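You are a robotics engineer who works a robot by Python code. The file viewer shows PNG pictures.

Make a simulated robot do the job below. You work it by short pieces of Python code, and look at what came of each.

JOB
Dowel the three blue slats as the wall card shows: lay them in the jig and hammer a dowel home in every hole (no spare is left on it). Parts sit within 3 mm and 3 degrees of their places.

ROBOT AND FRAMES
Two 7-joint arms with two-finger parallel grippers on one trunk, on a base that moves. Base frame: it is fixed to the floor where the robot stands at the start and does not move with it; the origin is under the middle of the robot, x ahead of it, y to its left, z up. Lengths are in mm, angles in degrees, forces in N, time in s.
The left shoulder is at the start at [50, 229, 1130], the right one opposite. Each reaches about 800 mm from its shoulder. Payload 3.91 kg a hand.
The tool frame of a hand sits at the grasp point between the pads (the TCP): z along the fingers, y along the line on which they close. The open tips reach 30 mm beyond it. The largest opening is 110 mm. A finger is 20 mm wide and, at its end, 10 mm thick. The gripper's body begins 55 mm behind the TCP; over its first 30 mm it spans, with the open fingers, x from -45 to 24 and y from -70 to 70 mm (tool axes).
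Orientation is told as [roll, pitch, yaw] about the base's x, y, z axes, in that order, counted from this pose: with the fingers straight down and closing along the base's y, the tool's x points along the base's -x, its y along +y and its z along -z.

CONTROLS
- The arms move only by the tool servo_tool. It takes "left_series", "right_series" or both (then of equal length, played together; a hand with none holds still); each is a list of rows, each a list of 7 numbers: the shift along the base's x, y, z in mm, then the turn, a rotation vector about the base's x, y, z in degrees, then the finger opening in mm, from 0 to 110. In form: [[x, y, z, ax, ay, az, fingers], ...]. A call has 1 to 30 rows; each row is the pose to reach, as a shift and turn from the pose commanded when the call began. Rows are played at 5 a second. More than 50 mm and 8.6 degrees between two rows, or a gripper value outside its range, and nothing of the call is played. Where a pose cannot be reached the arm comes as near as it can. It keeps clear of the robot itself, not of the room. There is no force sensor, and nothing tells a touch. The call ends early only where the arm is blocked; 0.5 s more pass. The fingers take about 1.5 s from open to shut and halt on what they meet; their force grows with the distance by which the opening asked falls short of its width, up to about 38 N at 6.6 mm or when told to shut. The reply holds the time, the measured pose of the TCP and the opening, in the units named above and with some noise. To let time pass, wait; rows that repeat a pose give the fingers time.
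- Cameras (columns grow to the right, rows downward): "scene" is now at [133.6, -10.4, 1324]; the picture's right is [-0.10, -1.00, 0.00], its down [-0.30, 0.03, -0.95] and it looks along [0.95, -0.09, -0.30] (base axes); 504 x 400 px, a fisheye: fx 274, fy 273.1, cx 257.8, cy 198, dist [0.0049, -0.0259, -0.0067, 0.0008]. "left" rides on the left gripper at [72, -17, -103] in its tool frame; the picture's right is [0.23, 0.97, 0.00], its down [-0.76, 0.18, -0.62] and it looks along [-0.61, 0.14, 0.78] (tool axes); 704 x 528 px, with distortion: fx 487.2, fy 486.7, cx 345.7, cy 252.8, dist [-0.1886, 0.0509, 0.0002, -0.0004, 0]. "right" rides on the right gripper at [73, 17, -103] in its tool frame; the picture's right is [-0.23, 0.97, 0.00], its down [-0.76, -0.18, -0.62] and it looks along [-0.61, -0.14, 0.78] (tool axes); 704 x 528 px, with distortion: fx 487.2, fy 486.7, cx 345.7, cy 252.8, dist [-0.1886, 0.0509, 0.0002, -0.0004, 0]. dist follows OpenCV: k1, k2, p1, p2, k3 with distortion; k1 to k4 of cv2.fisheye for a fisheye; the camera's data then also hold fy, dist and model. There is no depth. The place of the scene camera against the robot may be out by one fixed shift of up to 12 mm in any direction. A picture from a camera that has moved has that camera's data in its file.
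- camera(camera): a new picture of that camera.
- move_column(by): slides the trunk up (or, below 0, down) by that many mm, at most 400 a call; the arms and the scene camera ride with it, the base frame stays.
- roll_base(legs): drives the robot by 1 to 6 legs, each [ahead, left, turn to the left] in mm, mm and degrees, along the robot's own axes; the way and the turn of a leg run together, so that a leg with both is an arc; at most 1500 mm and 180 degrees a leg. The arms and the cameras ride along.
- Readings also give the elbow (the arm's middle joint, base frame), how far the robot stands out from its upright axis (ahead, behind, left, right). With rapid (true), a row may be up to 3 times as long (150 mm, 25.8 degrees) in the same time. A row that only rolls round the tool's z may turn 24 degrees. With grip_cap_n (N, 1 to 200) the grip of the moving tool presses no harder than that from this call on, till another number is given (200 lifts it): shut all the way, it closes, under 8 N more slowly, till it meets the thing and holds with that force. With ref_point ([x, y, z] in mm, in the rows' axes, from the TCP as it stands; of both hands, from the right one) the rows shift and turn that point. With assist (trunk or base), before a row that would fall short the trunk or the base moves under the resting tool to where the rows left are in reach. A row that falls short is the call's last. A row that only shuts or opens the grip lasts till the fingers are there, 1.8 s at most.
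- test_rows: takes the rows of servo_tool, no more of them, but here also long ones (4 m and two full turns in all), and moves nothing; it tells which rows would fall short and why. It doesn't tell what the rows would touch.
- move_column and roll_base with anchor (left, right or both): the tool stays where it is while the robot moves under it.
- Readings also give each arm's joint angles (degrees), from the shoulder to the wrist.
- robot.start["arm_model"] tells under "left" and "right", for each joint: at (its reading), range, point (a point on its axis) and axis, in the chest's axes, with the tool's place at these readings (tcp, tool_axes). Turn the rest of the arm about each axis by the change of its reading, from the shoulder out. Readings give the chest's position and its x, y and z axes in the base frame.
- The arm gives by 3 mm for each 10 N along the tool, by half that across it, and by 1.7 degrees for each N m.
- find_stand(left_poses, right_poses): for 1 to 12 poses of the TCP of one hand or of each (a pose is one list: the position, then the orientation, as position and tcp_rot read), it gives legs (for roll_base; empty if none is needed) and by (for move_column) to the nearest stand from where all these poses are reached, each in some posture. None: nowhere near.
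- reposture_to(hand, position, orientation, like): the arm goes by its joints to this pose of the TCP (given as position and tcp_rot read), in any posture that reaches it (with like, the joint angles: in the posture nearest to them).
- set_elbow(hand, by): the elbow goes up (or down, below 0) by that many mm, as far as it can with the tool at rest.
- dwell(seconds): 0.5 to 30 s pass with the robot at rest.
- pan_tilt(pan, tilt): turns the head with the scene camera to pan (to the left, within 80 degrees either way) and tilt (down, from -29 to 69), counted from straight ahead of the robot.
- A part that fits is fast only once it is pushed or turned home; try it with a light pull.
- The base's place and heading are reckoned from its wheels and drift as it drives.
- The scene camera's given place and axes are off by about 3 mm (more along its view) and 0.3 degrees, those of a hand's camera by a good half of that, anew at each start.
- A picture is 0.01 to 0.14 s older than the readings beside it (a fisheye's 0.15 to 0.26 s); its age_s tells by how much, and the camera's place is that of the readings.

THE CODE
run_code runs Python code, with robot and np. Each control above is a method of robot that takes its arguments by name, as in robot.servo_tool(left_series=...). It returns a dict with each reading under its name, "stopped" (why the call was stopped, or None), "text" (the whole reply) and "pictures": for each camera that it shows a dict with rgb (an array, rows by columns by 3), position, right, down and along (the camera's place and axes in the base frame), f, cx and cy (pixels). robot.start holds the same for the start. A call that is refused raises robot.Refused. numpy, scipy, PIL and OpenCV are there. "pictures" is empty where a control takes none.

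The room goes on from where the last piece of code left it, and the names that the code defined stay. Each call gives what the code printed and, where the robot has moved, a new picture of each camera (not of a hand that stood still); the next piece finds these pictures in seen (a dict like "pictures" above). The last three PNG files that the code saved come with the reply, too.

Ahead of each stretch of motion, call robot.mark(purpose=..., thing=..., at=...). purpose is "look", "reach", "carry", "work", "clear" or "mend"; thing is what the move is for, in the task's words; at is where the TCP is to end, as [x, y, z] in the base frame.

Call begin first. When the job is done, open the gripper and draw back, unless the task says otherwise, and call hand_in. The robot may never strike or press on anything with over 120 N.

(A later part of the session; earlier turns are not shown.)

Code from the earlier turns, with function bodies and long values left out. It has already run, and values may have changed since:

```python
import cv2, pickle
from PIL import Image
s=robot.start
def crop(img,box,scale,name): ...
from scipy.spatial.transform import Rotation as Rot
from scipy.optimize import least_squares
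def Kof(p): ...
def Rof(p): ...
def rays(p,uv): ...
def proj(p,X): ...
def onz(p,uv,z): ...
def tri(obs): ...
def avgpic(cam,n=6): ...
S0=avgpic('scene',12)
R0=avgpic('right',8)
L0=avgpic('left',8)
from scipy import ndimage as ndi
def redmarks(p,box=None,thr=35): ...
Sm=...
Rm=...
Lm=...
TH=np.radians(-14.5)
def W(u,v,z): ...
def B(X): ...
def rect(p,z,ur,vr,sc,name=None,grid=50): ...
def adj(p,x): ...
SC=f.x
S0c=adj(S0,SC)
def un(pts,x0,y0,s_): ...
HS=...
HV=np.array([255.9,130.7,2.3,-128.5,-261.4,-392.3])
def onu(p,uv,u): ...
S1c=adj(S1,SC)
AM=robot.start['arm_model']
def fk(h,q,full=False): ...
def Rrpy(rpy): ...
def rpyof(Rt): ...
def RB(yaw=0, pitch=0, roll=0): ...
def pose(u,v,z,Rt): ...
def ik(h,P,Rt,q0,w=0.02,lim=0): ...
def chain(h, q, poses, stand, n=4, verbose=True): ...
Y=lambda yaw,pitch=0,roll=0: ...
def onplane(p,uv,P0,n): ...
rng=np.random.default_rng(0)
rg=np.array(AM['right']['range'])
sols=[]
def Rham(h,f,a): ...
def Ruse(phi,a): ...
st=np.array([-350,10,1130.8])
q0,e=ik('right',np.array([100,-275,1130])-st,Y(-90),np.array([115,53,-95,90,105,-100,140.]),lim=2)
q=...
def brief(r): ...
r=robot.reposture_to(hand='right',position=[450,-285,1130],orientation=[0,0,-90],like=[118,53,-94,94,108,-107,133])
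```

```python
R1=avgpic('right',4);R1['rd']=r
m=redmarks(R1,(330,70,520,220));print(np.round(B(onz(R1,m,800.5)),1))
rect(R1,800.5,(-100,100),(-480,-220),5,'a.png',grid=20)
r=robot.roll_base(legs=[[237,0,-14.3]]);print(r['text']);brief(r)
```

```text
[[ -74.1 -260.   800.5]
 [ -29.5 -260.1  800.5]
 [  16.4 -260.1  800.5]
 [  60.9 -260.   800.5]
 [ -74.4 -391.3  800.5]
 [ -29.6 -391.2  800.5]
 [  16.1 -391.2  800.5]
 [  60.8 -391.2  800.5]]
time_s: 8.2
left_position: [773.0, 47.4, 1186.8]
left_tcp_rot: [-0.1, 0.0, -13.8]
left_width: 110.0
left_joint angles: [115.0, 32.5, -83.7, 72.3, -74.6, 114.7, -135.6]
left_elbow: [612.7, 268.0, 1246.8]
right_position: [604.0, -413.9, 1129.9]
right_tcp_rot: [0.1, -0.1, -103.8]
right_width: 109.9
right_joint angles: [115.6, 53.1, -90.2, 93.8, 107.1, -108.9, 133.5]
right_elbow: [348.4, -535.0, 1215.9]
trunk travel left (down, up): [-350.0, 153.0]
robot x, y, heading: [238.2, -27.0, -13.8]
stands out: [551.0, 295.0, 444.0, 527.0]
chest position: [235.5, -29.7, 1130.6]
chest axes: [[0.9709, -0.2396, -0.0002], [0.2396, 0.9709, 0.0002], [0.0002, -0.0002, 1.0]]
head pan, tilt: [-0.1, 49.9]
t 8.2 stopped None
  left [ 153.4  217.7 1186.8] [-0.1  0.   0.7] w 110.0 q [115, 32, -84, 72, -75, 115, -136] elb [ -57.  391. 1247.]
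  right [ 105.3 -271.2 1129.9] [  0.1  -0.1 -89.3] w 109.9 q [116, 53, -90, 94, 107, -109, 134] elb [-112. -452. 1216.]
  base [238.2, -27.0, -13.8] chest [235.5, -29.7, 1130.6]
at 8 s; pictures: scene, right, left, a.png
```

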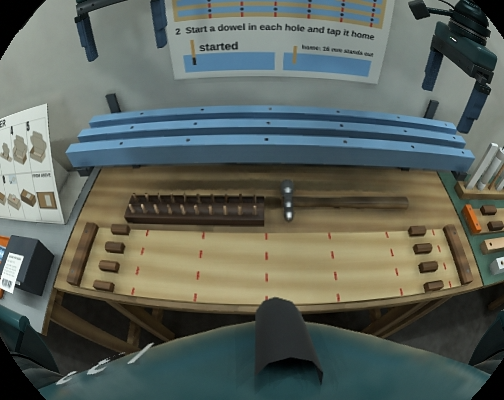

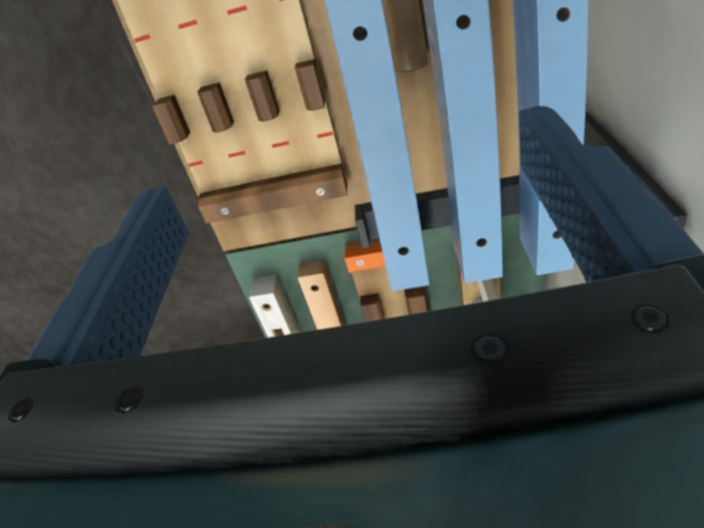

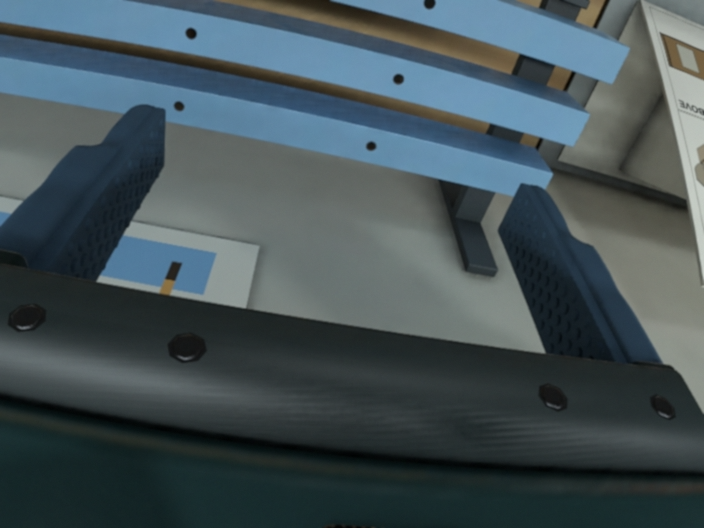

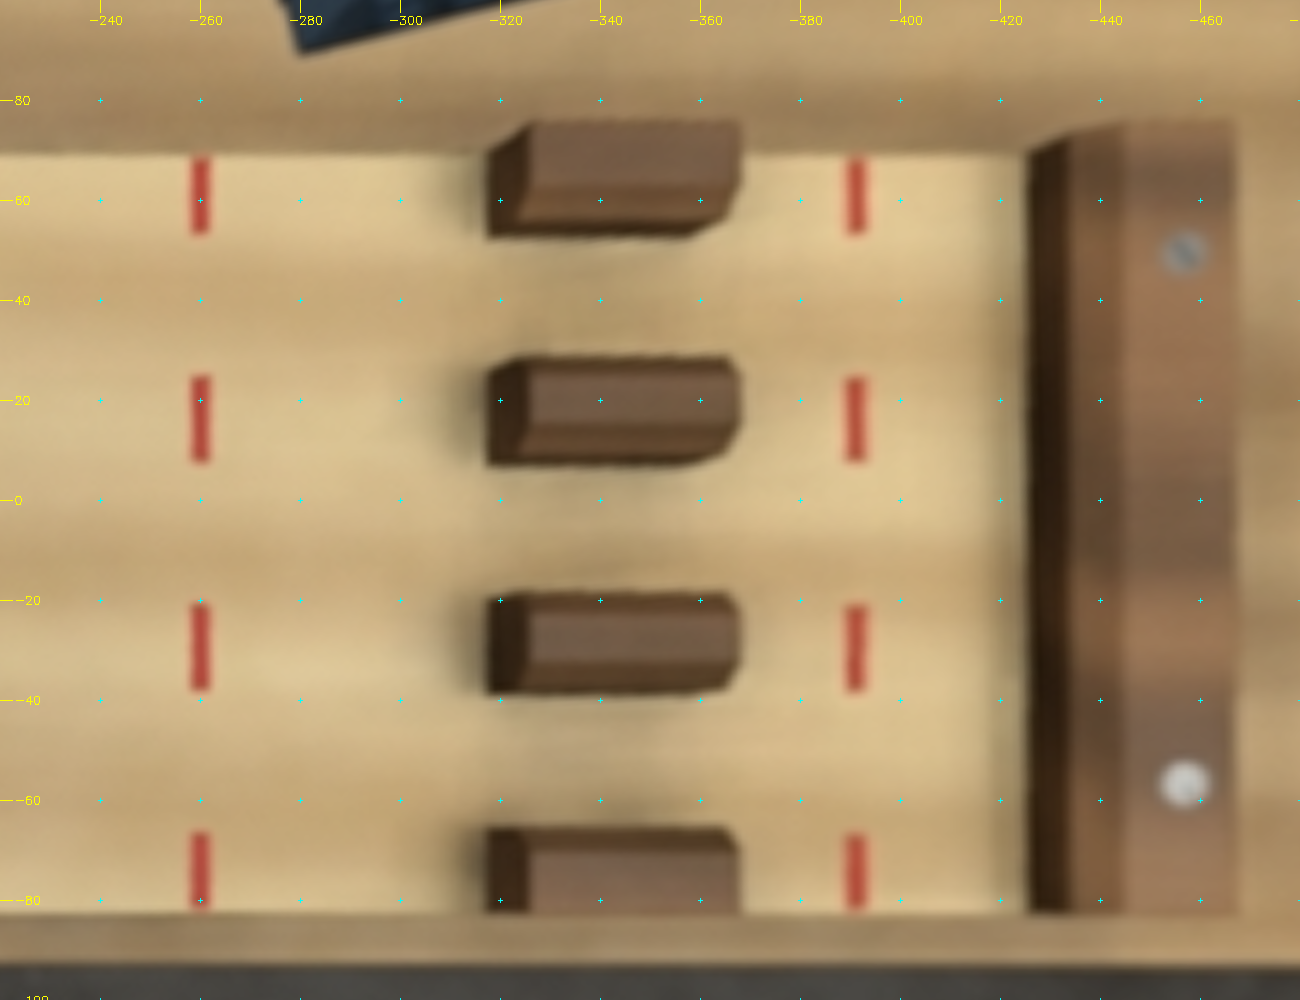

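```python
def camtool(p,r,h):
    Rt=Rrpy(r[h+'_tcp_rot']);return np.round(Rt.T@(p['position']-np.array(r[h+'_position'])),2),np.round(Rof(p)@Rt,4)
S2=avgpic('scene',6);R2=avgpic('right',4);L2=avgpic('left',4);R2['rd']=r;L2['rd']=r;R0['rd']=s;L0['rd']=s
for p,h in ((R0,'right'),(R1,'right'),(R2,'right'),(L0,'left'),(L2,'left')):
    a,b=camtool(p,p['rd'],h);print(h,a,b.tolist())
    rd=p['rd'];P,Rt=fk(h,rd[h+'_joint angles']);Rc=np.array(rd['chest axes']).T
    print('   fk-read',np.round(Rc@P+rd['chest position']-np.array(rd[h+'_position']),1),np.round(np.degrees(Rot.from_matrix(Rc@Rt@Rrpy(rd[h+'_tcp_rot']).T).as_rotvec()),2))
m2=redmarks(R2,(120,0,350,180));print(np.round(B(onz(R2,m2,800.5)),1))
ms2=redmarks(S2,(120,225,445,305),18);print(np.round(B(onz(adj(S2,SC),ms2,800.5))[:,:2],1).tolist())
def darkspots(p,box=None,thr=35,k=15,amin=4):
    g=p['rgb'].astype(float);b=g[...,2];bg=ndi.median_filter(b,k);bgr=ndi.median_filter(g[...,0],k)
    m=(bg-b>thr)&(bg>bgr+30)&(bg>130)
    lab,n=ndi.label(m);out=[]
    for i,sl in enumerate(ndi.find_objects(lab)):
        mm=lab==i+1
        if mm.sum()<amin: continue
        hh,ww=sl[0].stop-sl[0].start,sl[1].stop-sl[1].start
        if max(hh,ww)>2.2*min(hh,ww) or mm.sum()<.5*hh*ww: continue
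        mm=ndi.binary_dilation(mm,iterations=2);w=np.clip(bg-b-10,0,None)*mm
        yy,xx=np.nonzero(mm);w=w[yy,xx];c=np.array([(xx*w).sum(),(yy*w).sum()])/w.sum()
        if box is None or (box[0]<c[0]<box[2] and box[1]<c[1]<box[3]): out.append(c)
    return np.array(out)
hR2=darkspots(R2,k=31,thr=60,amin=20);hL2=darkspots(L2,k=31,thr=60,amin=20)
print(np.c_[np.round(hR2,1),np.round(B(onz(R2,hR2,1001.4)),1)]);print(np.c_[np.round(hL2,1),np.round(B(onz(L2,hL2,1001.4)),1)])
crop(S2['rgb'],(150,0,400,100),6,'a.png');crop(S2['rgb'],(50,90,490,310),3.6,'b.png')
```

```text
right [  74.23   15.85 -103.77] [[-0.2275, 0.9738, 0.0014], [-0.7613, -0.177, -0.6237], [-0.6071, -0.143, 0.7816]]
   fk-read [-0.9 -0.4  0.7] [-0.11 -0.03  0.09]
right [  72.47   16.62 -102.31] [[-0.229, 0.9734, 0.0008], [-0.761, -0.1785, -0.6238], [-0.6071, -0.1434, 0.7816]]
   fk-read [ 0.1  0.4 -0.6] [-0.    0.08 -0.07]
right [  72.44   17.05 -104.2 ] [[-0.2285, 0.9735, -0.0019], [-0.7604, -0.1797, -0.6241], [-0.6079, -0.1411, 0.7814]]
   fk-read [ 0.3 -0.3  0.7] [-0.02 -0.03 -0.06]
left [  71.02  -15.5  -101.02] [[0.2284, 0.9736, -0.0014], [-0.7615, 0.1777, -0.6234], [-0.6066, 0.1434, 0.7819]]
   fk-read [-0.   0.4  0.8] [ 0.04 -0.02 -0.03]
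left [  72.12  -15.53 -102.87] [[0.2273, 0.9738, -0.0026], [-0.7614, 0.1761, -0.6238], [-0.6071, 0.1438, 0.7815]]
   fk-read [-1.  0.  1.] [ 0.08 -0.   -0.04]
[[  14.8 -259.   800.5]
 [ -30.9 -259.1  800.5]
 [ -75.8 -259.1  800.5]
 [  59.6 -390.4  800.5]
 [  14.7 -390.5  800.5]
 [ -31.1 -390.5  800.5]
 [ -76.1 -390.5  800.5]]
[[67.5, 256.2], [66.8, -392.8], [66.6, 130.7], [66.5, -261.7], [66.9, 2.1], [66.7, -128.7], [22.8, -393.0], [22.9, 256.3], [21.3, -261.7], [23.0, 130.8], [22.3, -128.7], [21.5, 2.1], [-23.5, -392.9], [-23.1, 256.5], [-23.9, -261.8], [-23.3, 130.8], [-23.0, -128.8], [-24.4, 2.0], [-68.0, 256.5], [-68.2, -261.9], [-67.9, 130.8], [-68.3, -128.8], [-63.9, 2.4]]
[[ 562.8   14.1  212.2 -262.7 1001.4]
 [ 462.9   21.6  164.3 -258.6 1001.4]
 [ 359.7   33.1  116.4 -254.6 1001.4]
 [ 555.6  234.8  211.3 -394.9 1001.4]
 [ 481.1  242.1  164.3 -390.4 1001.4]
 [ 402.9  250.6  116.3 -386.4 1001.4]]
[[ 429.1    3.5  119.9  259.4 1001.4]
 [ 190.7   33.   167.2  130.1 1001.4]
 [ 398.    78.7  167.   255.3 1001.4]
 [ 178.6  105.8  214.6  126.2 1001.4]
 [ 370.7  145.7  214.3  251.2 1001.4]
 [ 522.8  185.8  216.6  362.9 1001.4]
 [ 172.7  272.   356.8  126.9 1001.4]]
at 8 s; pictures: a.png, b.png
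```

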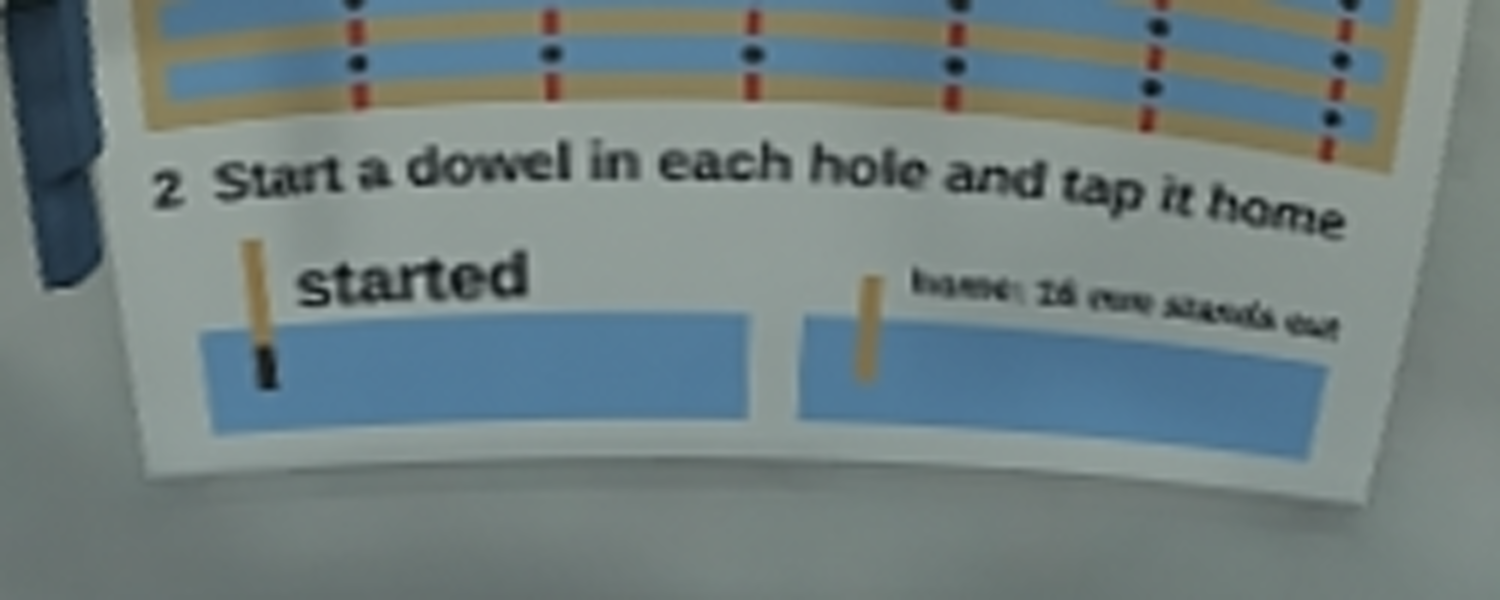

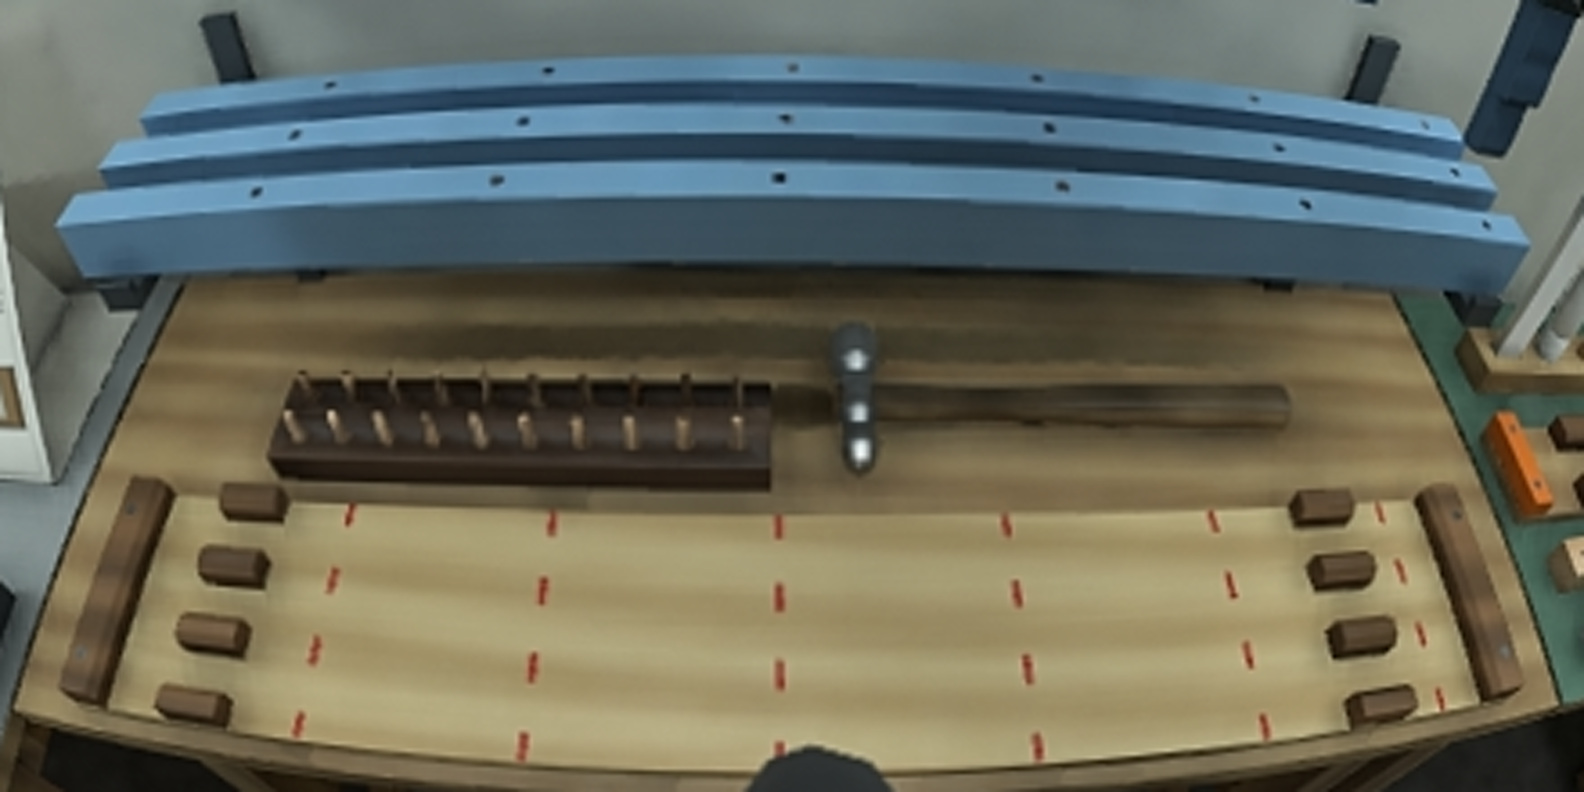

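```python
CT={}
for h,sg,px in (('left',1,72),('right',-1,73)):
    ps=[camtool(p,p['rd'],h)[1] for p in ((L0,L2) if h=='left' else (R0,R1,R2))]
    M=np.mean(ps,0);u_,_,vt=np.linalg.svd(M);M=u_@vt
    CT[h]=dict(position=np.array([72.4,-16.7*sg,-103.]),right=M[0],down=M[1],along=M[2],**{k:R0[k] for k in ('f','fy','cx','cy','dist','model')})
def over(p,cam,pts,box,sc,name,lines=()):
    x0,y0,x1,y1=box
    c=cv2.resize(p['rgb'][y0:y1,x0:x1],None,fx=sc,fy=sc,interpolation=cv2.INTER_CUBIC)
    c=(255*(c/255.)**.6).astype(np.uint8)
    for q in (proj(cam,pts) if len(pts) else []):
        q=(q-[x0,y0]+.5)*sc-.5;cv2.drawMarker(c,tuple(np.round(q).astype(int).tolist()),(255,0,0),cv2.MARKER_CROSS,9,1)
    for l in lines:
        q=(proj(cam,l)-[x0,y0]+.5)*sc-.5;cv2.polylines(c,[np.round(q).astype(np.int32)],False,(255,255,0),1)
    if name: Image.fromarray(c).save(name)
    return c
pts=[(x,y,z) for x in (-10,10) for y in (-65,-55,55,65) for z in (30,0)]
a=over(R1,CT['right'],pts,(80,170,210,300),6,None);b=over(R0,CT['right'],pts,(500,90,630,220),6,None)
Image.fromarray(np.hstack([a,b])).save('a.png')
a=over(L2,CT['left'],pts,(60,90,190,220),6,None);b=over(L2,CT['left'],pts,(480,170,610,300),6,None)
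Image.fromarray(np.hstack([a,b])).save('b.png')
```

```text
at 8 s; pictures: a.png, b.png
```

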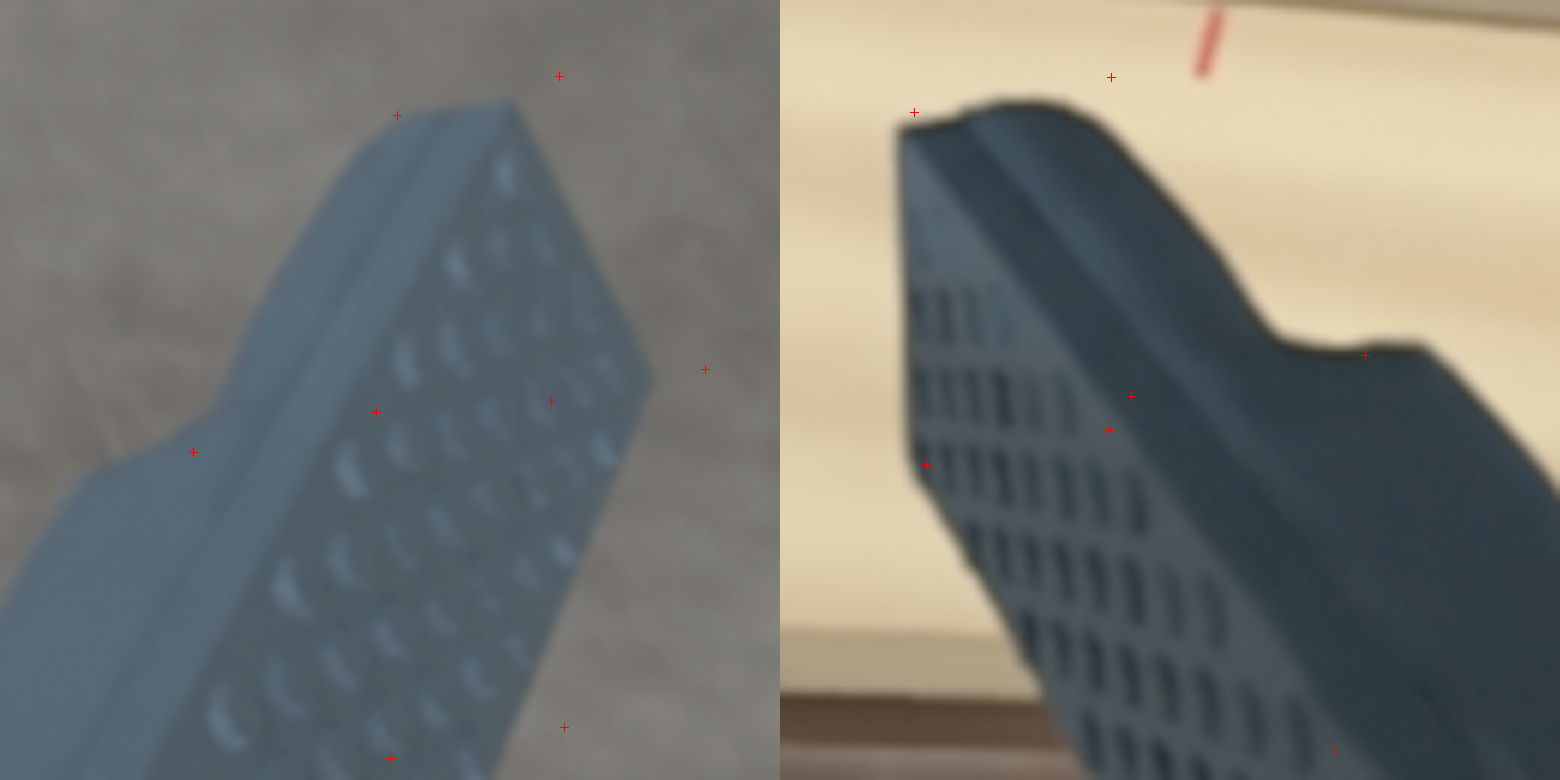

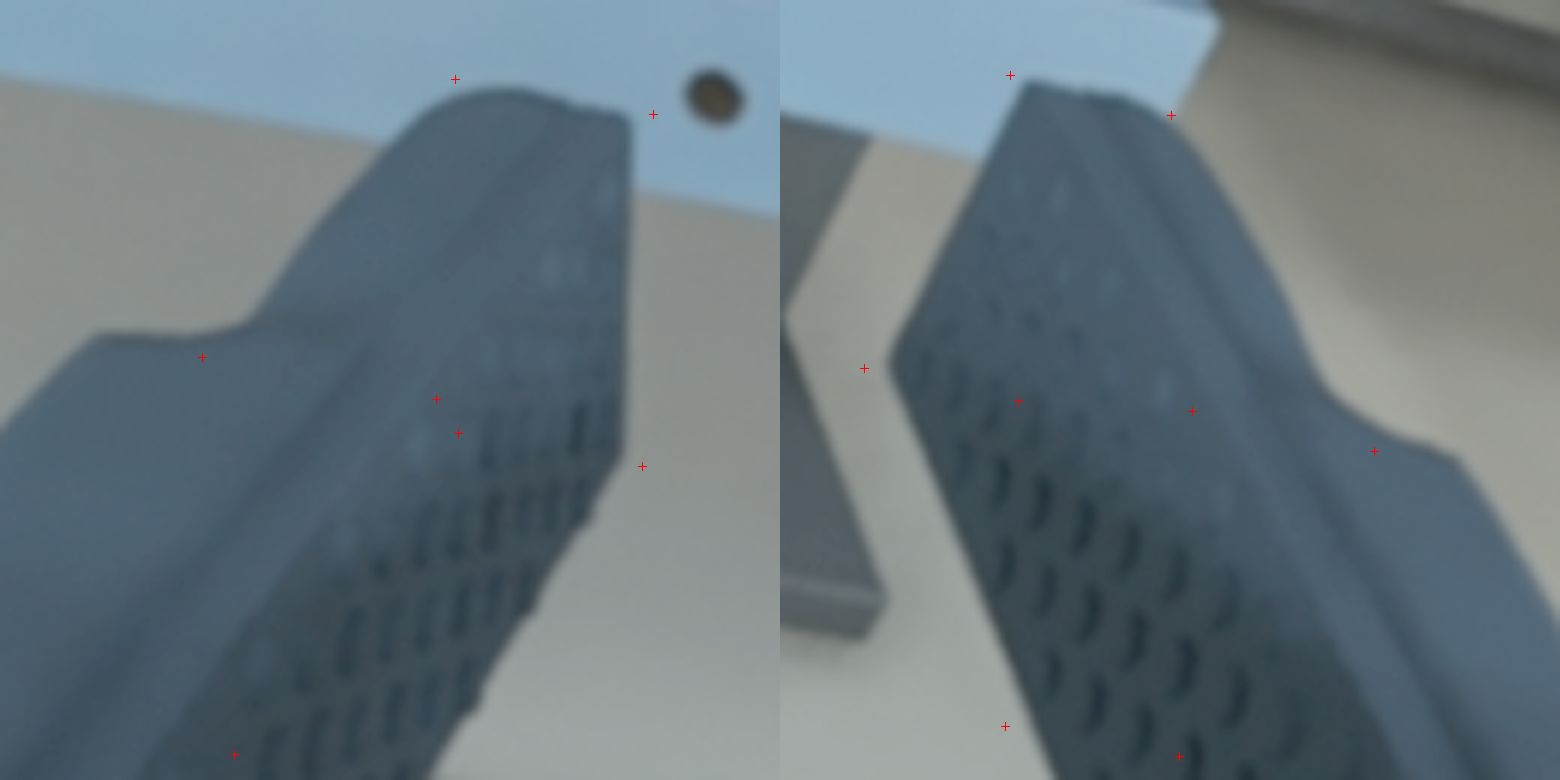

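```python
rows=[]
for p,cs in ((R2,[(21,409),(129,399),(490,348),(650,318)]),(L2,[(27,317),(187,347),(552,397),(663,406)])):
    row=[]
    for x,y in cs:
        c=p['rgb'][y-21:y+21,x-21:x+21].astype(float);c=(c-c.min())/(c.max()-c.min())
        c=cv2.resize((255*c**.7).astype(np.uint8),None,fx=9,fy=9,interpolation=cv2.INTER_CUBIC);cv2.drawMarker(c,(193,193),(255,0,0),0,9,1);row.append(c)
    rows.append(np.hstack(row))
Image.fromarray(np.vstack(rows)).save('a.png')
```

```text
at 8 s; pictures: a.png
```

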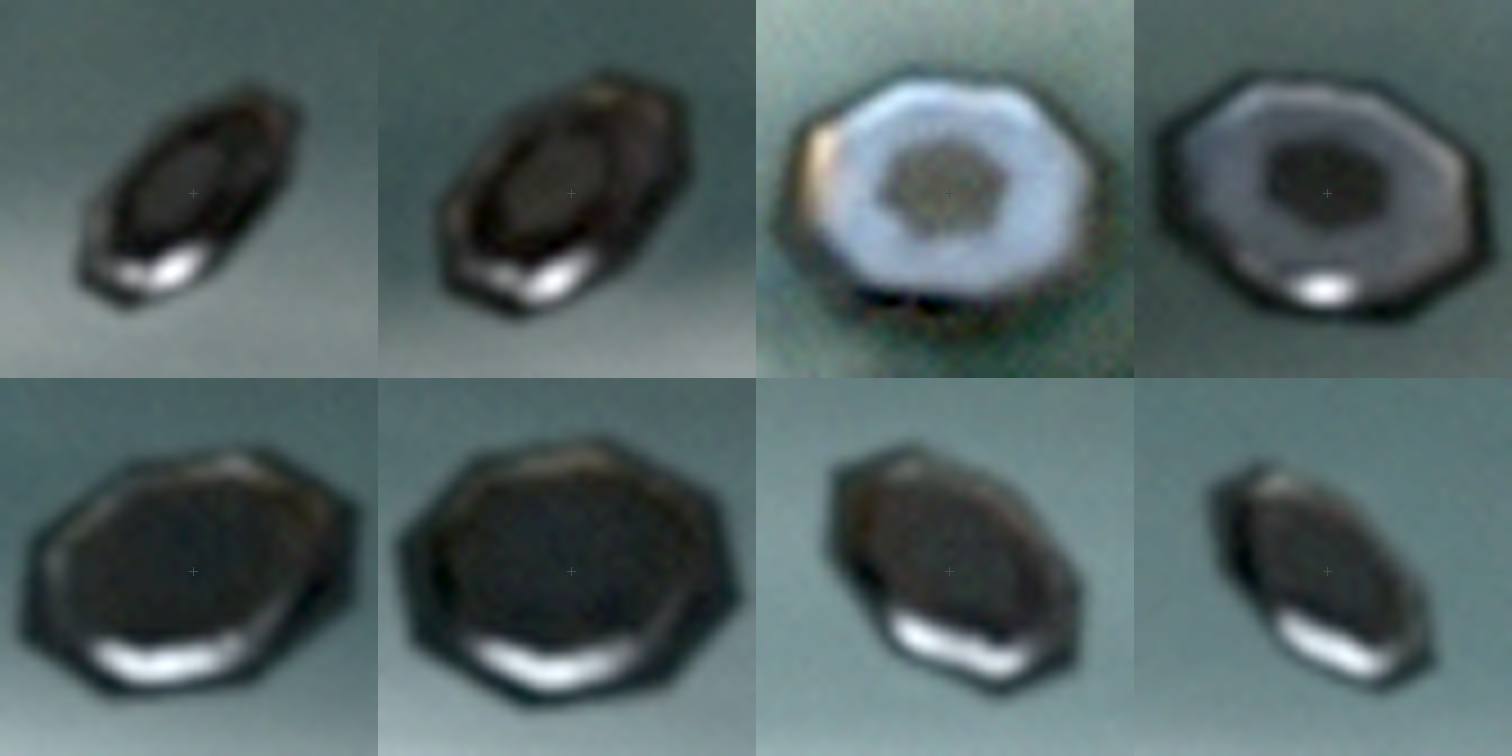

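```python
FC={'right':np.r_[un([(516,99),(657,377)],80,170,6),un([(117,127),(129,467)],500,90,6)],
    'left':np.r_[un([(633,116),(623,458)],60,90,6),un([(248,79),(108,363)],480,170,6)]}
SCW={'right':np.array([(20.45,409.1),(128.2,399.1),(489.55,348),(649.55,318.2)]),'left':np.array([(26.8,316.9),(186.8,347.3),(552.65,396.7),(662.4,406.55)])}
def toolpose(p,h):
    Rt=Rof(p).T@Rof(CT[h]);return p['position']-Rt@CT[h]['position'],Rt
def camat(P,Rt,c):
    q=dict(c);q['position']=P+Rt@c['position']
    for k in ('right','down','along'): q[k]=Rt@c[k]
    return q
UM=np.array([-68.4,-23.7,21.9,66.6])
def assoc(p,m,z=800.5):
    b=B(onz(p,m,z));return [(int(np.argmin(abs(HV-x[1]))),int(np.argmin(abs(UM-x[0]))),uv) for x,uv in zip(b,m)]
def assoch(p,m):
    b=B(onz(p,m,1001.4));return [(int(np.argmin(abs(HV-x[1]))),int(np.argmin(abs(np.array([120,168,215])-x[0]))),uv) for x,uv in zip(b,m) if x[0]<230 and x[1]<300]
fromM=lambda M:[(c,r_,np.array(M[c][r_])) for c in M for r_ in range(4) if M[c][r_] is not None]
hS2=un([(256,191),(496,180),(779,177),(1062,186),(1305,204),(1486,225),(294,134),(523,121),(785,118),(1049,127),(1279,148),(1455,172),(330,85),(548,70),(793,68),(1036,78),(1254,98),(1425,124)],50,90,3.6)
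OBS=[dict(p=R0,h='right',st=0,m=fromM(Rm),k=[(4,0,un([(586,276)],120,270,5)[0])]),dict(p=L0,h='left',st=0,m=fromM(Lm),k=[]),
 dict(p=R1,h='right',st=0,m=assoc(R1,m),k=[]),dict(p=R2,h='right',st=1,m=assoc(R2,m2),k=assoch(R2,hR2)),dict(p=L2,h='left',st=1,m=[],k=assoch(L2,hL2)),
 dict(p=S0,h='s',st=0,m=fromM(Sm),k=[(c,j,HS[j][c]) for j in range(3) for c in range(6)]),
 dict(p=S2,h='s',st=1,m=assoc(adj(S2,SC),ms2[:-1]),k=assoch(adj(S2,SC),hS2))]
def unpack(x):
    d={};i=0
    for k,n in (('cl',6),('cr',6),('cs',6),('fg',3),('sw',4),('hv',6),('um',4),('z',2),('th',1),('sl',6),('od',3),('pp',6*len(OBS))):
        d[k]=x[i:i+n];i+=n
    return d
def resB(x,parts=False):
    d=unpack(x);out={}
    C={'left':adj(CT['left'],d['cl']),'right':adj(CT['right'],d['cr'])}
    g,w,zt=d['fg']+[55,10,30];sx,sz,a,b=d['sw']+[24,-62,22,48]
    for h in C:
        out['f'+h]=(proj(C[h],[(w,-g,zt),(-w,-g,zt),(w,g,zt),(-w,g,zt)])-FC[h]).ravel()/.6
        out['s'+h]=(proj(C[h],[(sx,-b,sz),(sx,-a,sz),(sx,a,sz),(sx,b,sz)])-SCW[h]).ravel()/.4
    def world(X,st):
        X=np.array(X,float);t=np.radians(d['th'][0]+(0 if st else d['od'][2]))
        u=X[:,0]-t*X[:,1];v=X[:,1]+t*X[:,0]
        if not st:u=u+d['od'][0];v=v+d['od'][1]
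        return W(u,v,X[:,2])
    for i,o in enumerate(OBS):
        e=d['pp'][6*i:6*i+6]
        if o['h']=='s': cam=adj(adj(o['p'],d['cs']),e)
        else:
            P,Rt=toolpose(o['p'],o['h']);cam=camat(P+e[:3],Rot.from_rotvec(np.radians(e[3:])).as_matrix()@Rt,C[o['h']])
        X=[(UM[r_]+d['um'][r_],HV[c]+d['hv'][c],800.5+d['z'][0]) for c,r_,uv in o['m']]+[([122,169.5,217.5][j]+d['sl'][j],HV[c]+d['hv'][c]+[4.3,.2,-4][j]+d['sl'][3+j],1001.4+d['z'][1]) for c,j,uv in o['k']]
        out['o%d'%i]=(proj(cam,world(X,o['st']))-np.array([t[2] for t in o['m']+o['k']])).ravel()/.25
        out['p%d'%i]=np.r_[e[:3]/1.2,e[3:]/.15]
    out['pr']=np.r_[d['cl'][:3]/1.5,d['cl'][3:]/.2,d['cr'][:3]/1.5,d['cr'][3:]/.2,d['cs'][:3]/8,d['cs'][3:]/.3,d['fg']/[1,.5,.5],d['sw']/20,d['od']/[4,4,.5]]
    return out if parts else np.concatenate(list(out.values()))
x0=np.zeros(47+6*len(OBS));f=least_squares(resB,x0,loss='soft_l1');D=unpack(f.x)
for k,v in D.items(): print(k,np.round(v,2) if k!='pp' else np.round(v.reshape(-1,6),2))
print({k:round(float(np.sqrt(np.mean(v**2))),2) for k,v in resB(f.x,True).items()})
```

```text
cl [-0.03  0.36  0.33  0.06 -0.09  0.18]
cr [-0.1   1.57  0.08 -0.15  0.11  0.02]
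cs [ 7.77  4.52  1.6   0.01  0.09 -0.04]
fg [ 0.94 -0.35 -0.04]
sw [-0.57 -2.19  3.19 -2.1 ]
hv [-1.06 -0.06  1.11  2.65  4.16  5.78]
um [-1.   -1.52 -2.04 -2.57]
z [5.18 2.72]
th [-0.1]
sl [-2.48 -3.02 -4.04 -0.09 -0.01  0.09]
od [-1.74 -0.08 -0.01]
pp [[ 0.63  0.37 -0.41 -0.03 -0.02 -0.04]
 [-1.24  0.21  0.9  -0.05  0.05 -0.03]
 [-0.04 -0.4  -0.14 -0.03 -0.02  0.  ]
 [ 0.5  -0.27 -1.32  0.03  0.05 -0.04]
 [-0.25 -0.    0.79  0.03 -0.03 -0.  ]
 [ 0.53 -0.21  0.14  0.03  0.03 -0.02]
 [-0.38  0.31 -0.11 -0.02 -0.01  0.01]]
{'fleft': 0.32, 'sleft': 0.29, 'fright': 0.47, 'sright': 0.63, 'o0': 0.49, 'p0': 0.32, 'o1': 0.25, 'p1': 0.57, 'o2': 0.24, 'p2': 0.18, 'o3': 1.19, 'p3': 0.53, 'o4': 0.54, 'p4': 0.3, 'o5': 0.67, 'p5': 0.23, 'o6': 0.57, 'p6': 0.18, 'pr': 0.47}
at 8 s; pictures: none, as the robot has not moved
```

```python
TH=np.radians(-14.5+D['th'][0])
CC={'left':adj(CT['left'],D['cl']),'right':adj(CT['right'],D['cr'])};SC=D['cs'].copy()
HVn=HV+D['hv'];UMn=UM+D['um'];ZF=800.5+D['z'][0];ZR=1001.4+D['z'][1]
LANE=(UMn[1:]+UMn[:-1])/2;RACK=np.array([122,169.5,217.5])+D['sl'][:3]
print(np.round(HVn,1),np.round(LANE,1),np.round(RACK,1),ZF,ZR)
def cal(p,h):
    if h=='scene': return adj(p,SC)
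    P,Rt=toolpose(p,h);q=camat(P,Rt,CC[h]);q['rgb']=p['rgb'];q['P']=P;q['Rt']=Rt;return q
def shot(h,n=3): return cal(avgpic(h,n),h)
Rz=lambda: Rot.from_euler('z',TH).as_matrix()
def tb(p): return np.round(B(p['P']),1),np.round(rpyof(Rz().T@p['Rt']),2)
cmd={}
for h,p in (('left',L2),('right',R2)):
    P,Rt=toolpose(p,h);cmd[h]=[P,Rt,110.]
def path(h,wps,step=40,astep=7.5,blend=.35,n=None,ease=1.5):
    # wps: (bench xyz, R in bench axes or None, opening or None); returns dense samples and the length in rows
    Ps=[cmd[h][0]];Rs=[cmd[h][1]];Ws=[cmd[h][2]];Ls=[]
    for w in wps:
        P=W(*w[0]);Rt=Rs[-1] if w[1] is None else Rz()@w[1];o=Ws[-1] if w[2] is None else w[2]
        st_=w[3] if len(w)>3 else step
        Ls.append(max(np.linalg.norm(P-Ps[-1])/st_,np.degrees(Rot.from_matrix(Rt@Rs[-1].T).magnitude())/astep,abs(o-Ws[-1])/14,1e-3))
        Ps.append(P);Rs.append(Rt);Ws.append(o)
    return np.array(Ps),Rs,np.array(Ws),np.r_[0,np.cumsum(Ls)]
def sample(pt,N,ease=1.5,sm=.6):
    Ps,Rs,Ws,S=pt;L=S[-1]
    t=np.linspace(0,N,N*20+1);e=min(ease,N/2);vel=np.clip(np.minimum(t,N-t)/e,0,1)+1e-3;sd=np.r_[0,np.cumsum((vel[1:]+vel[:-1])/2)];sd*=L/sd[-1]
    out=[]
    for k in range(1,N+1):
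        s0=sd[k*20];hw=min(sm,s0,L-s0);ss=s0+np.linspace(-hw,hw,7)
        P=np.array([np.interp(ss,S,Ps[:,i]).mean() for i in range(3)]);o=np.interp(s0,S,Ws)
        i=min(max(np.searchsorted(S,s0)-1,0),len(S)-2);a=np.clip((s0-S[i])/(S[i+1]-S[i]),0,1)
        Rt=Rot.from_rotvec(Rot.from_matrix(Rs[i+1]@Rs[i].T).as_rotvec()*a).as_matrix()@Rs[i]
        out.append((P,Rt,o))
    return out
def torows(h,sm_): return [[float(x) for x in np.r_[P-cmd[h][0],np.degrees(Rot.from_matrix(Rt@cmd[h][1].T).as_rotvec()),np.clip(o,0,110)]] for P,Rt,o in sm_]
LOG=[]
def play(SM,test=False,quiet=False,**kw):
    global last
    N=len(next(iter(SM.values())))
    if test:
        r=robot.test_rows(**{h+'_series':torows(h,SM[h][:30]) for h in SM});print(N,r['text']);return r
    for i in range(0,N,30):
        r=robot.servo_tool(**{h+'_series':torows(h,SM[h][i:i+30]) for h in SM},**kw)
        for h in SM: cmd[h]=list(SM[h][min(i+30,N)-1])
        last=r;LOG.append(r['text'])
        extra=[l for l in r['text'].split('\n') if not l.startswith(('time_s','left_','right_','trunk tr','robot x','stands','chest','head'))]
        if extra: print('NOTE',extra)
        if r['stopped']: print('STOPPED',r['stopped']);break
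    if not quiet: brief(r)
    return r
def go(left=None,right=None,step=40,astep=7.5,ease=1.5,test=False,quiet=False,hold=0,sm=.6,**kw):
    pts={h:path(h,w,step,astep) for h,w in (('left',left),('right',right)) if w}
    N=max(1,int(np.ceil(max(p[3][-1] for p in pts.values())+ease-.2)))
    SM={h:sample(p,N,ease,sm) for h,p in pts.items()}
    for h in SM: SM[h]+= [SM[h][-1]]*hold
    return play(SM,test,quiet,**kw)
def here(h): return B(cmd[h][0])
VL,VR=240.,-270.
robot.mark(purpose="reach",thing="the front blue slat",at=[float(x) for x in W(RACK[0],VL,ZR+10)])
a=dict(left=[((RACK[0],VL,1065),Y(90),38)],right=[((RACK[0],VR,1065),Y(-90),38)])
go(**a,test=True)
```

```text
[ 254.8  130.6    3.4 -125.8 -257.2 -386.5] [-47.3  -2.7  41.9] [119.5 166.5 213.5] 805.6841297023234 1004.1173428760176
14 every row is in reach
at 8 s; pictures: scene
```

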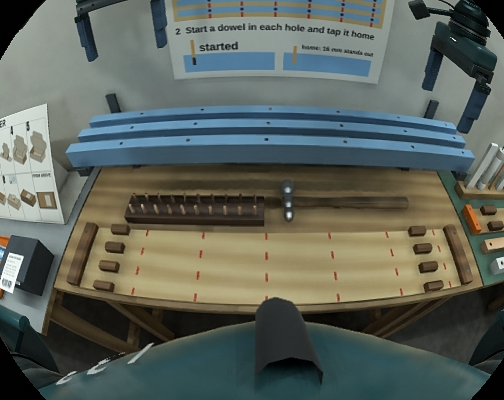

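```python
r=go(**a)
L3=shot('left');R3=shot('right')
for p in (L3,R3):
    hh=darkspots(p,k=51,thr=60,amin=30);print(tb(p));print(np.c_[np.round(hh,1),np.round(B(onz(p,hh,ZR)),1)]);p['holes']=hh
```

```text
NOTE ["left joints allow a turn about the tool's z of: [130.0, -230.0]", "right joints allow a turn about the tool's z of: [40.0, -300.0]"]
t 11.8 stopped None
  left [ 120.9  238.2 1067. ] [ 0.1 -0.2 90.1] w 38.1 q [118, 45, -106, 96, -70, 93, -42] elb [ -94.  447. 1237.]
  right [ 119.6 -269.9 1064. ] [  0.   -0.1 -90.2] w 38.0 q [110, 55, -94, 97, 103, -100, 134] elb [-104. -458. 1197.]
  base [238.7, -27.1, -13.8] chest [237.5, -28.1, 1130.0]
(array([ 120.7,  240.1, 1066.3]), array([ 3.000e-02, -2.200e-01,  9.005e+01]))
[[  92.7  111.8  214.1  252.1 1004.1]
 [ 214.4  142.7  167.   256.  1004.1]
 [ 335.   175.3  119.9  260.1 1004.1]]
(array([ 119.8, -269.6, 1064.6]), array([-1.000e-02, -1.400e-01, -9.022e+01]))
[[ 597.3   59.1  213.5 -260.5 1004.1]
 [ 464.7   71.7  166.2 -256.5 1004.1]
 [ 327.    89.7  118.9 -252.5 1004.1]]
at 12 s; pictures: scene, right, left
```

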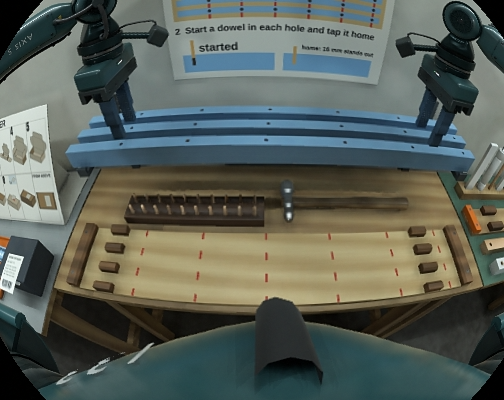

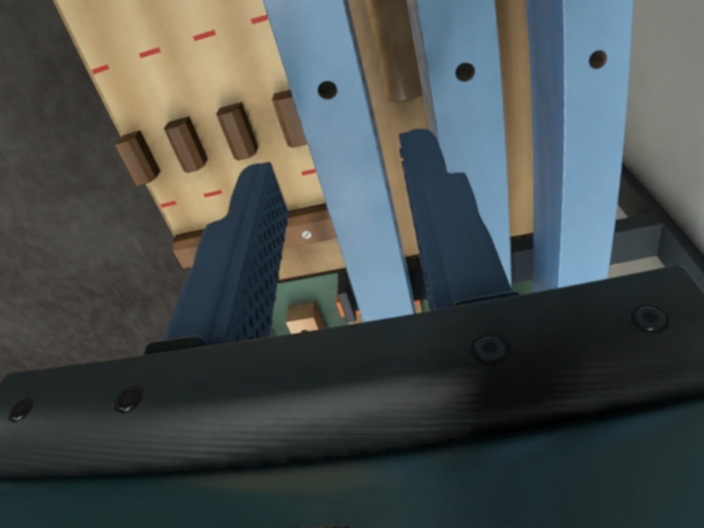

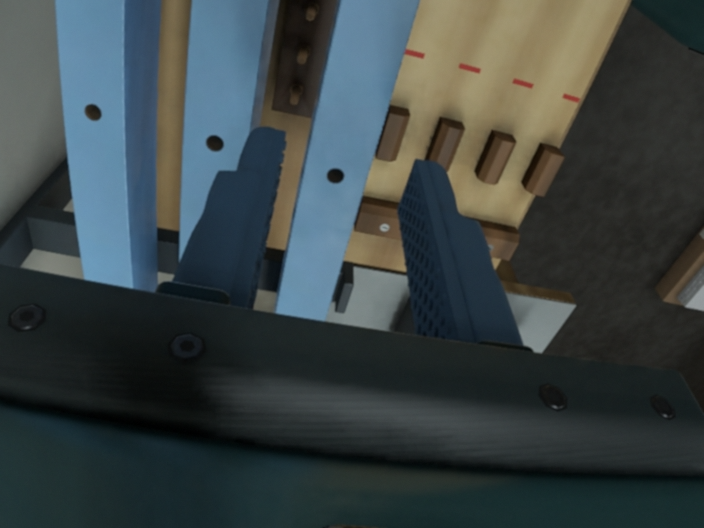

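```python
for p,box in ((L3,(400,30,600,120)),(R3,(80,0,330,220))):
    mm=redmarks(p,box);p['marks']=mm;print(np.c_[np.round(mm,1),np.round(B(onz(p,mm,ZF)),1)])
def prof(p,z,u0,u1,v0,v1,sc=5,axis=0):
    im=rect(p,z,(u0,u1),(v0,v1),sc,grid=0).astype(float)
    if axis==0: return np.arange(u1,u0,-1/sc),im.mean(1)
    return np.arange(v1,v0,-1/sc),im.mean(0)
def edges(x,pr,thr=6):
    g=np.linalg.norm(ndi.gaussian_filter1d(pr,1.5,axis=0,order=1),axis=1)
    return [(round(float(x[i]),1),int(g[i])) for i in range(1,len(g)-1) if g[i]>thr and g[i]>=g[i-1] and g[i]>g[i+1]]
print(edges(*prof(L3,ZR,95,240,205,225)));print(edges(*prof(R3,ZR,95,240,-246,-236)))
a=rect(L3,ZF,(-90,90),(240,430),4,grid=20);b=rect(R3,ZF,(-90,90),(-440,-250),4,grid=20)
Image.fromarray(np.hstack([a,b])).save('a.png')
```

```text
[[414.1  53.3  64.5 256.2 805.7]
 [469.3  67.9  20.4 256.2 805.7]
 [522.5  83.  -24.6 256.2 805.7]
 [570.9  97.7 -68.7 256.2 805.7]]
[[ 259.1   19.    61.7 -256.1  805.7]
 [ 203.9   35.1   18.9 -256.2  805.7]
 [ 149.4   52.3  -26.3 -256.2  805.7]
 [  99.9   69.   -70.6 -256.1  805.7]
 [ 308.3  171.8   61.7 -385.6  805.7]
 [ 212.4  193.3  -26.1 -385.5  805.7]
 [ 167.9  203.8  -70.4 -385.6  805.7]]
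[(226.2, 8), (201.6, 14), (189.2, 7), (179.2, 19), (154.6, 10), (151.2, 14), (132.0, 21), (107.6, 11)]
[(201.0, 14), (188.8, 9), (178.6, 23), (154.0, 11), (150.6, 16), (139.6, 6), (132.6, 15), (131.2, 25), (106.6, 20)]
at 12 s; pictures: a.png
```

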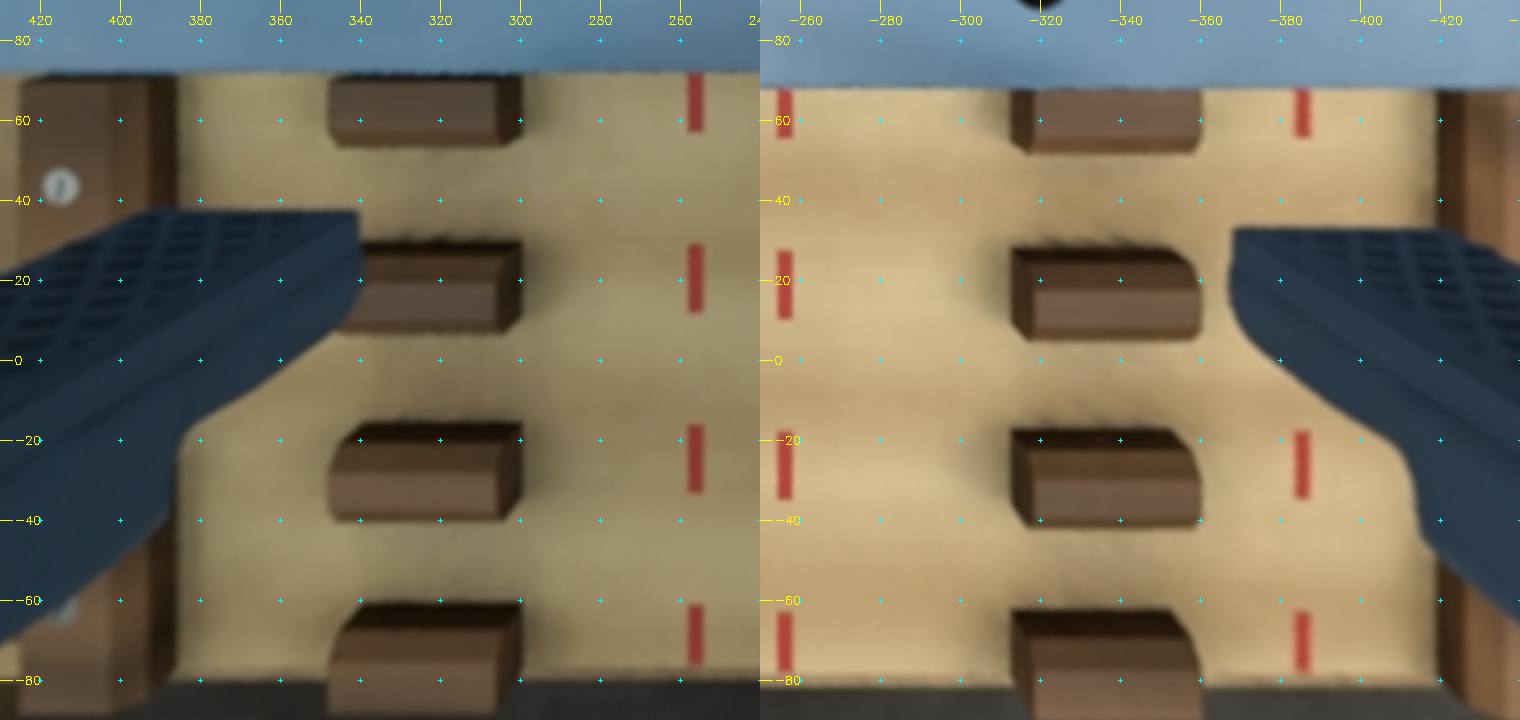

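```python
def nudge(h,du=0,dv=0,dz=0): return here(h)+[du,dv,dz]
bias={'left':B(L3['P'])-here('left'),'right':B(R3['P'])-here('right')};print(bias)
gl=np.array([119.9,VL,ZR+10])-bias['left'];gr=np.array([118.9,VR,ZR+10])-bias['right']
r=go(left=[(gl,None,None)],right=[(gr,None,None)],step=22,quiet=True)
def grip(left=None,right=None,quiet=False,**kw):
    return play({h:[(cmd[h][0],cmd[h][1],float(o))] for h,o in (('left',left),('right',right)) if o is not None},quiet=quiet,**kw)
r=grip(left=14,right=14)
L4=shot('left');R4=shot('right')
for p in (L4,R4):
    hh=darkspots(p,k=61,thr=50,amin=50);print(tb(p));print(np.c_[np.round(hh,1),np.round(B(onz(p,hh,ZR)),1)]);p['holes']=hh
```

```text
{'left': array([1.13877029, 0.12054754, 1.28413454]), 'right': array([ 0.23947717,  0.42174116, -0.42051923])}
NOTE ["left joints allow a turn about the tool's z of: [130.0, -220.0]", "right joints allow a turn about the tool's z of: [40.0, -300.0]"]
NOTE ["left joints allow a turn about the tool's z of: [130.0, -220.0]", "right joints allow a turn about the tool's z of: [40.0, -300.0]"]
t 13.8 stopped None
  left [ 119.9  239.1 1013.1] [ 0.1 -0.2 90.1] w 24.2 q [113, 46, -108, 99, -75, 87, -41] elb [ -90.  455. 1211.]
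  right [ 117.7 -268.9 1012.9] [  0.1  -0.1 -90.2] w 24.3 q [104, 56, -96, 100, 99, -95, 135] elb [-108. -466. 1177.]
  base [238.7, -27.1, -13.8] chest [237.5, -28.1, 1130.0]
(array([ 121.2,  240.7, 1012.3]), array([ 7.000e-02, -9.000e-02,  9.011e+01]))
[[  17.   183.7  214.3  251.2 1004.1]
 [ 173.3  222.9  167.7  255.2 1004.1]
 [ 329.5  261.5  121.4  259.  1004.1]]
(array([ 118.1, -269.3, 1014. ]), array([ 4.000e-02, -3.000e-02, -9.009e+01]))
[[ 681.1  120.3  213.6 -261.1 1004.1]
 [ 511.6  136.7  166.2 -257.2 1004.1]]
at 14 s; pictures: scene, right, left
```

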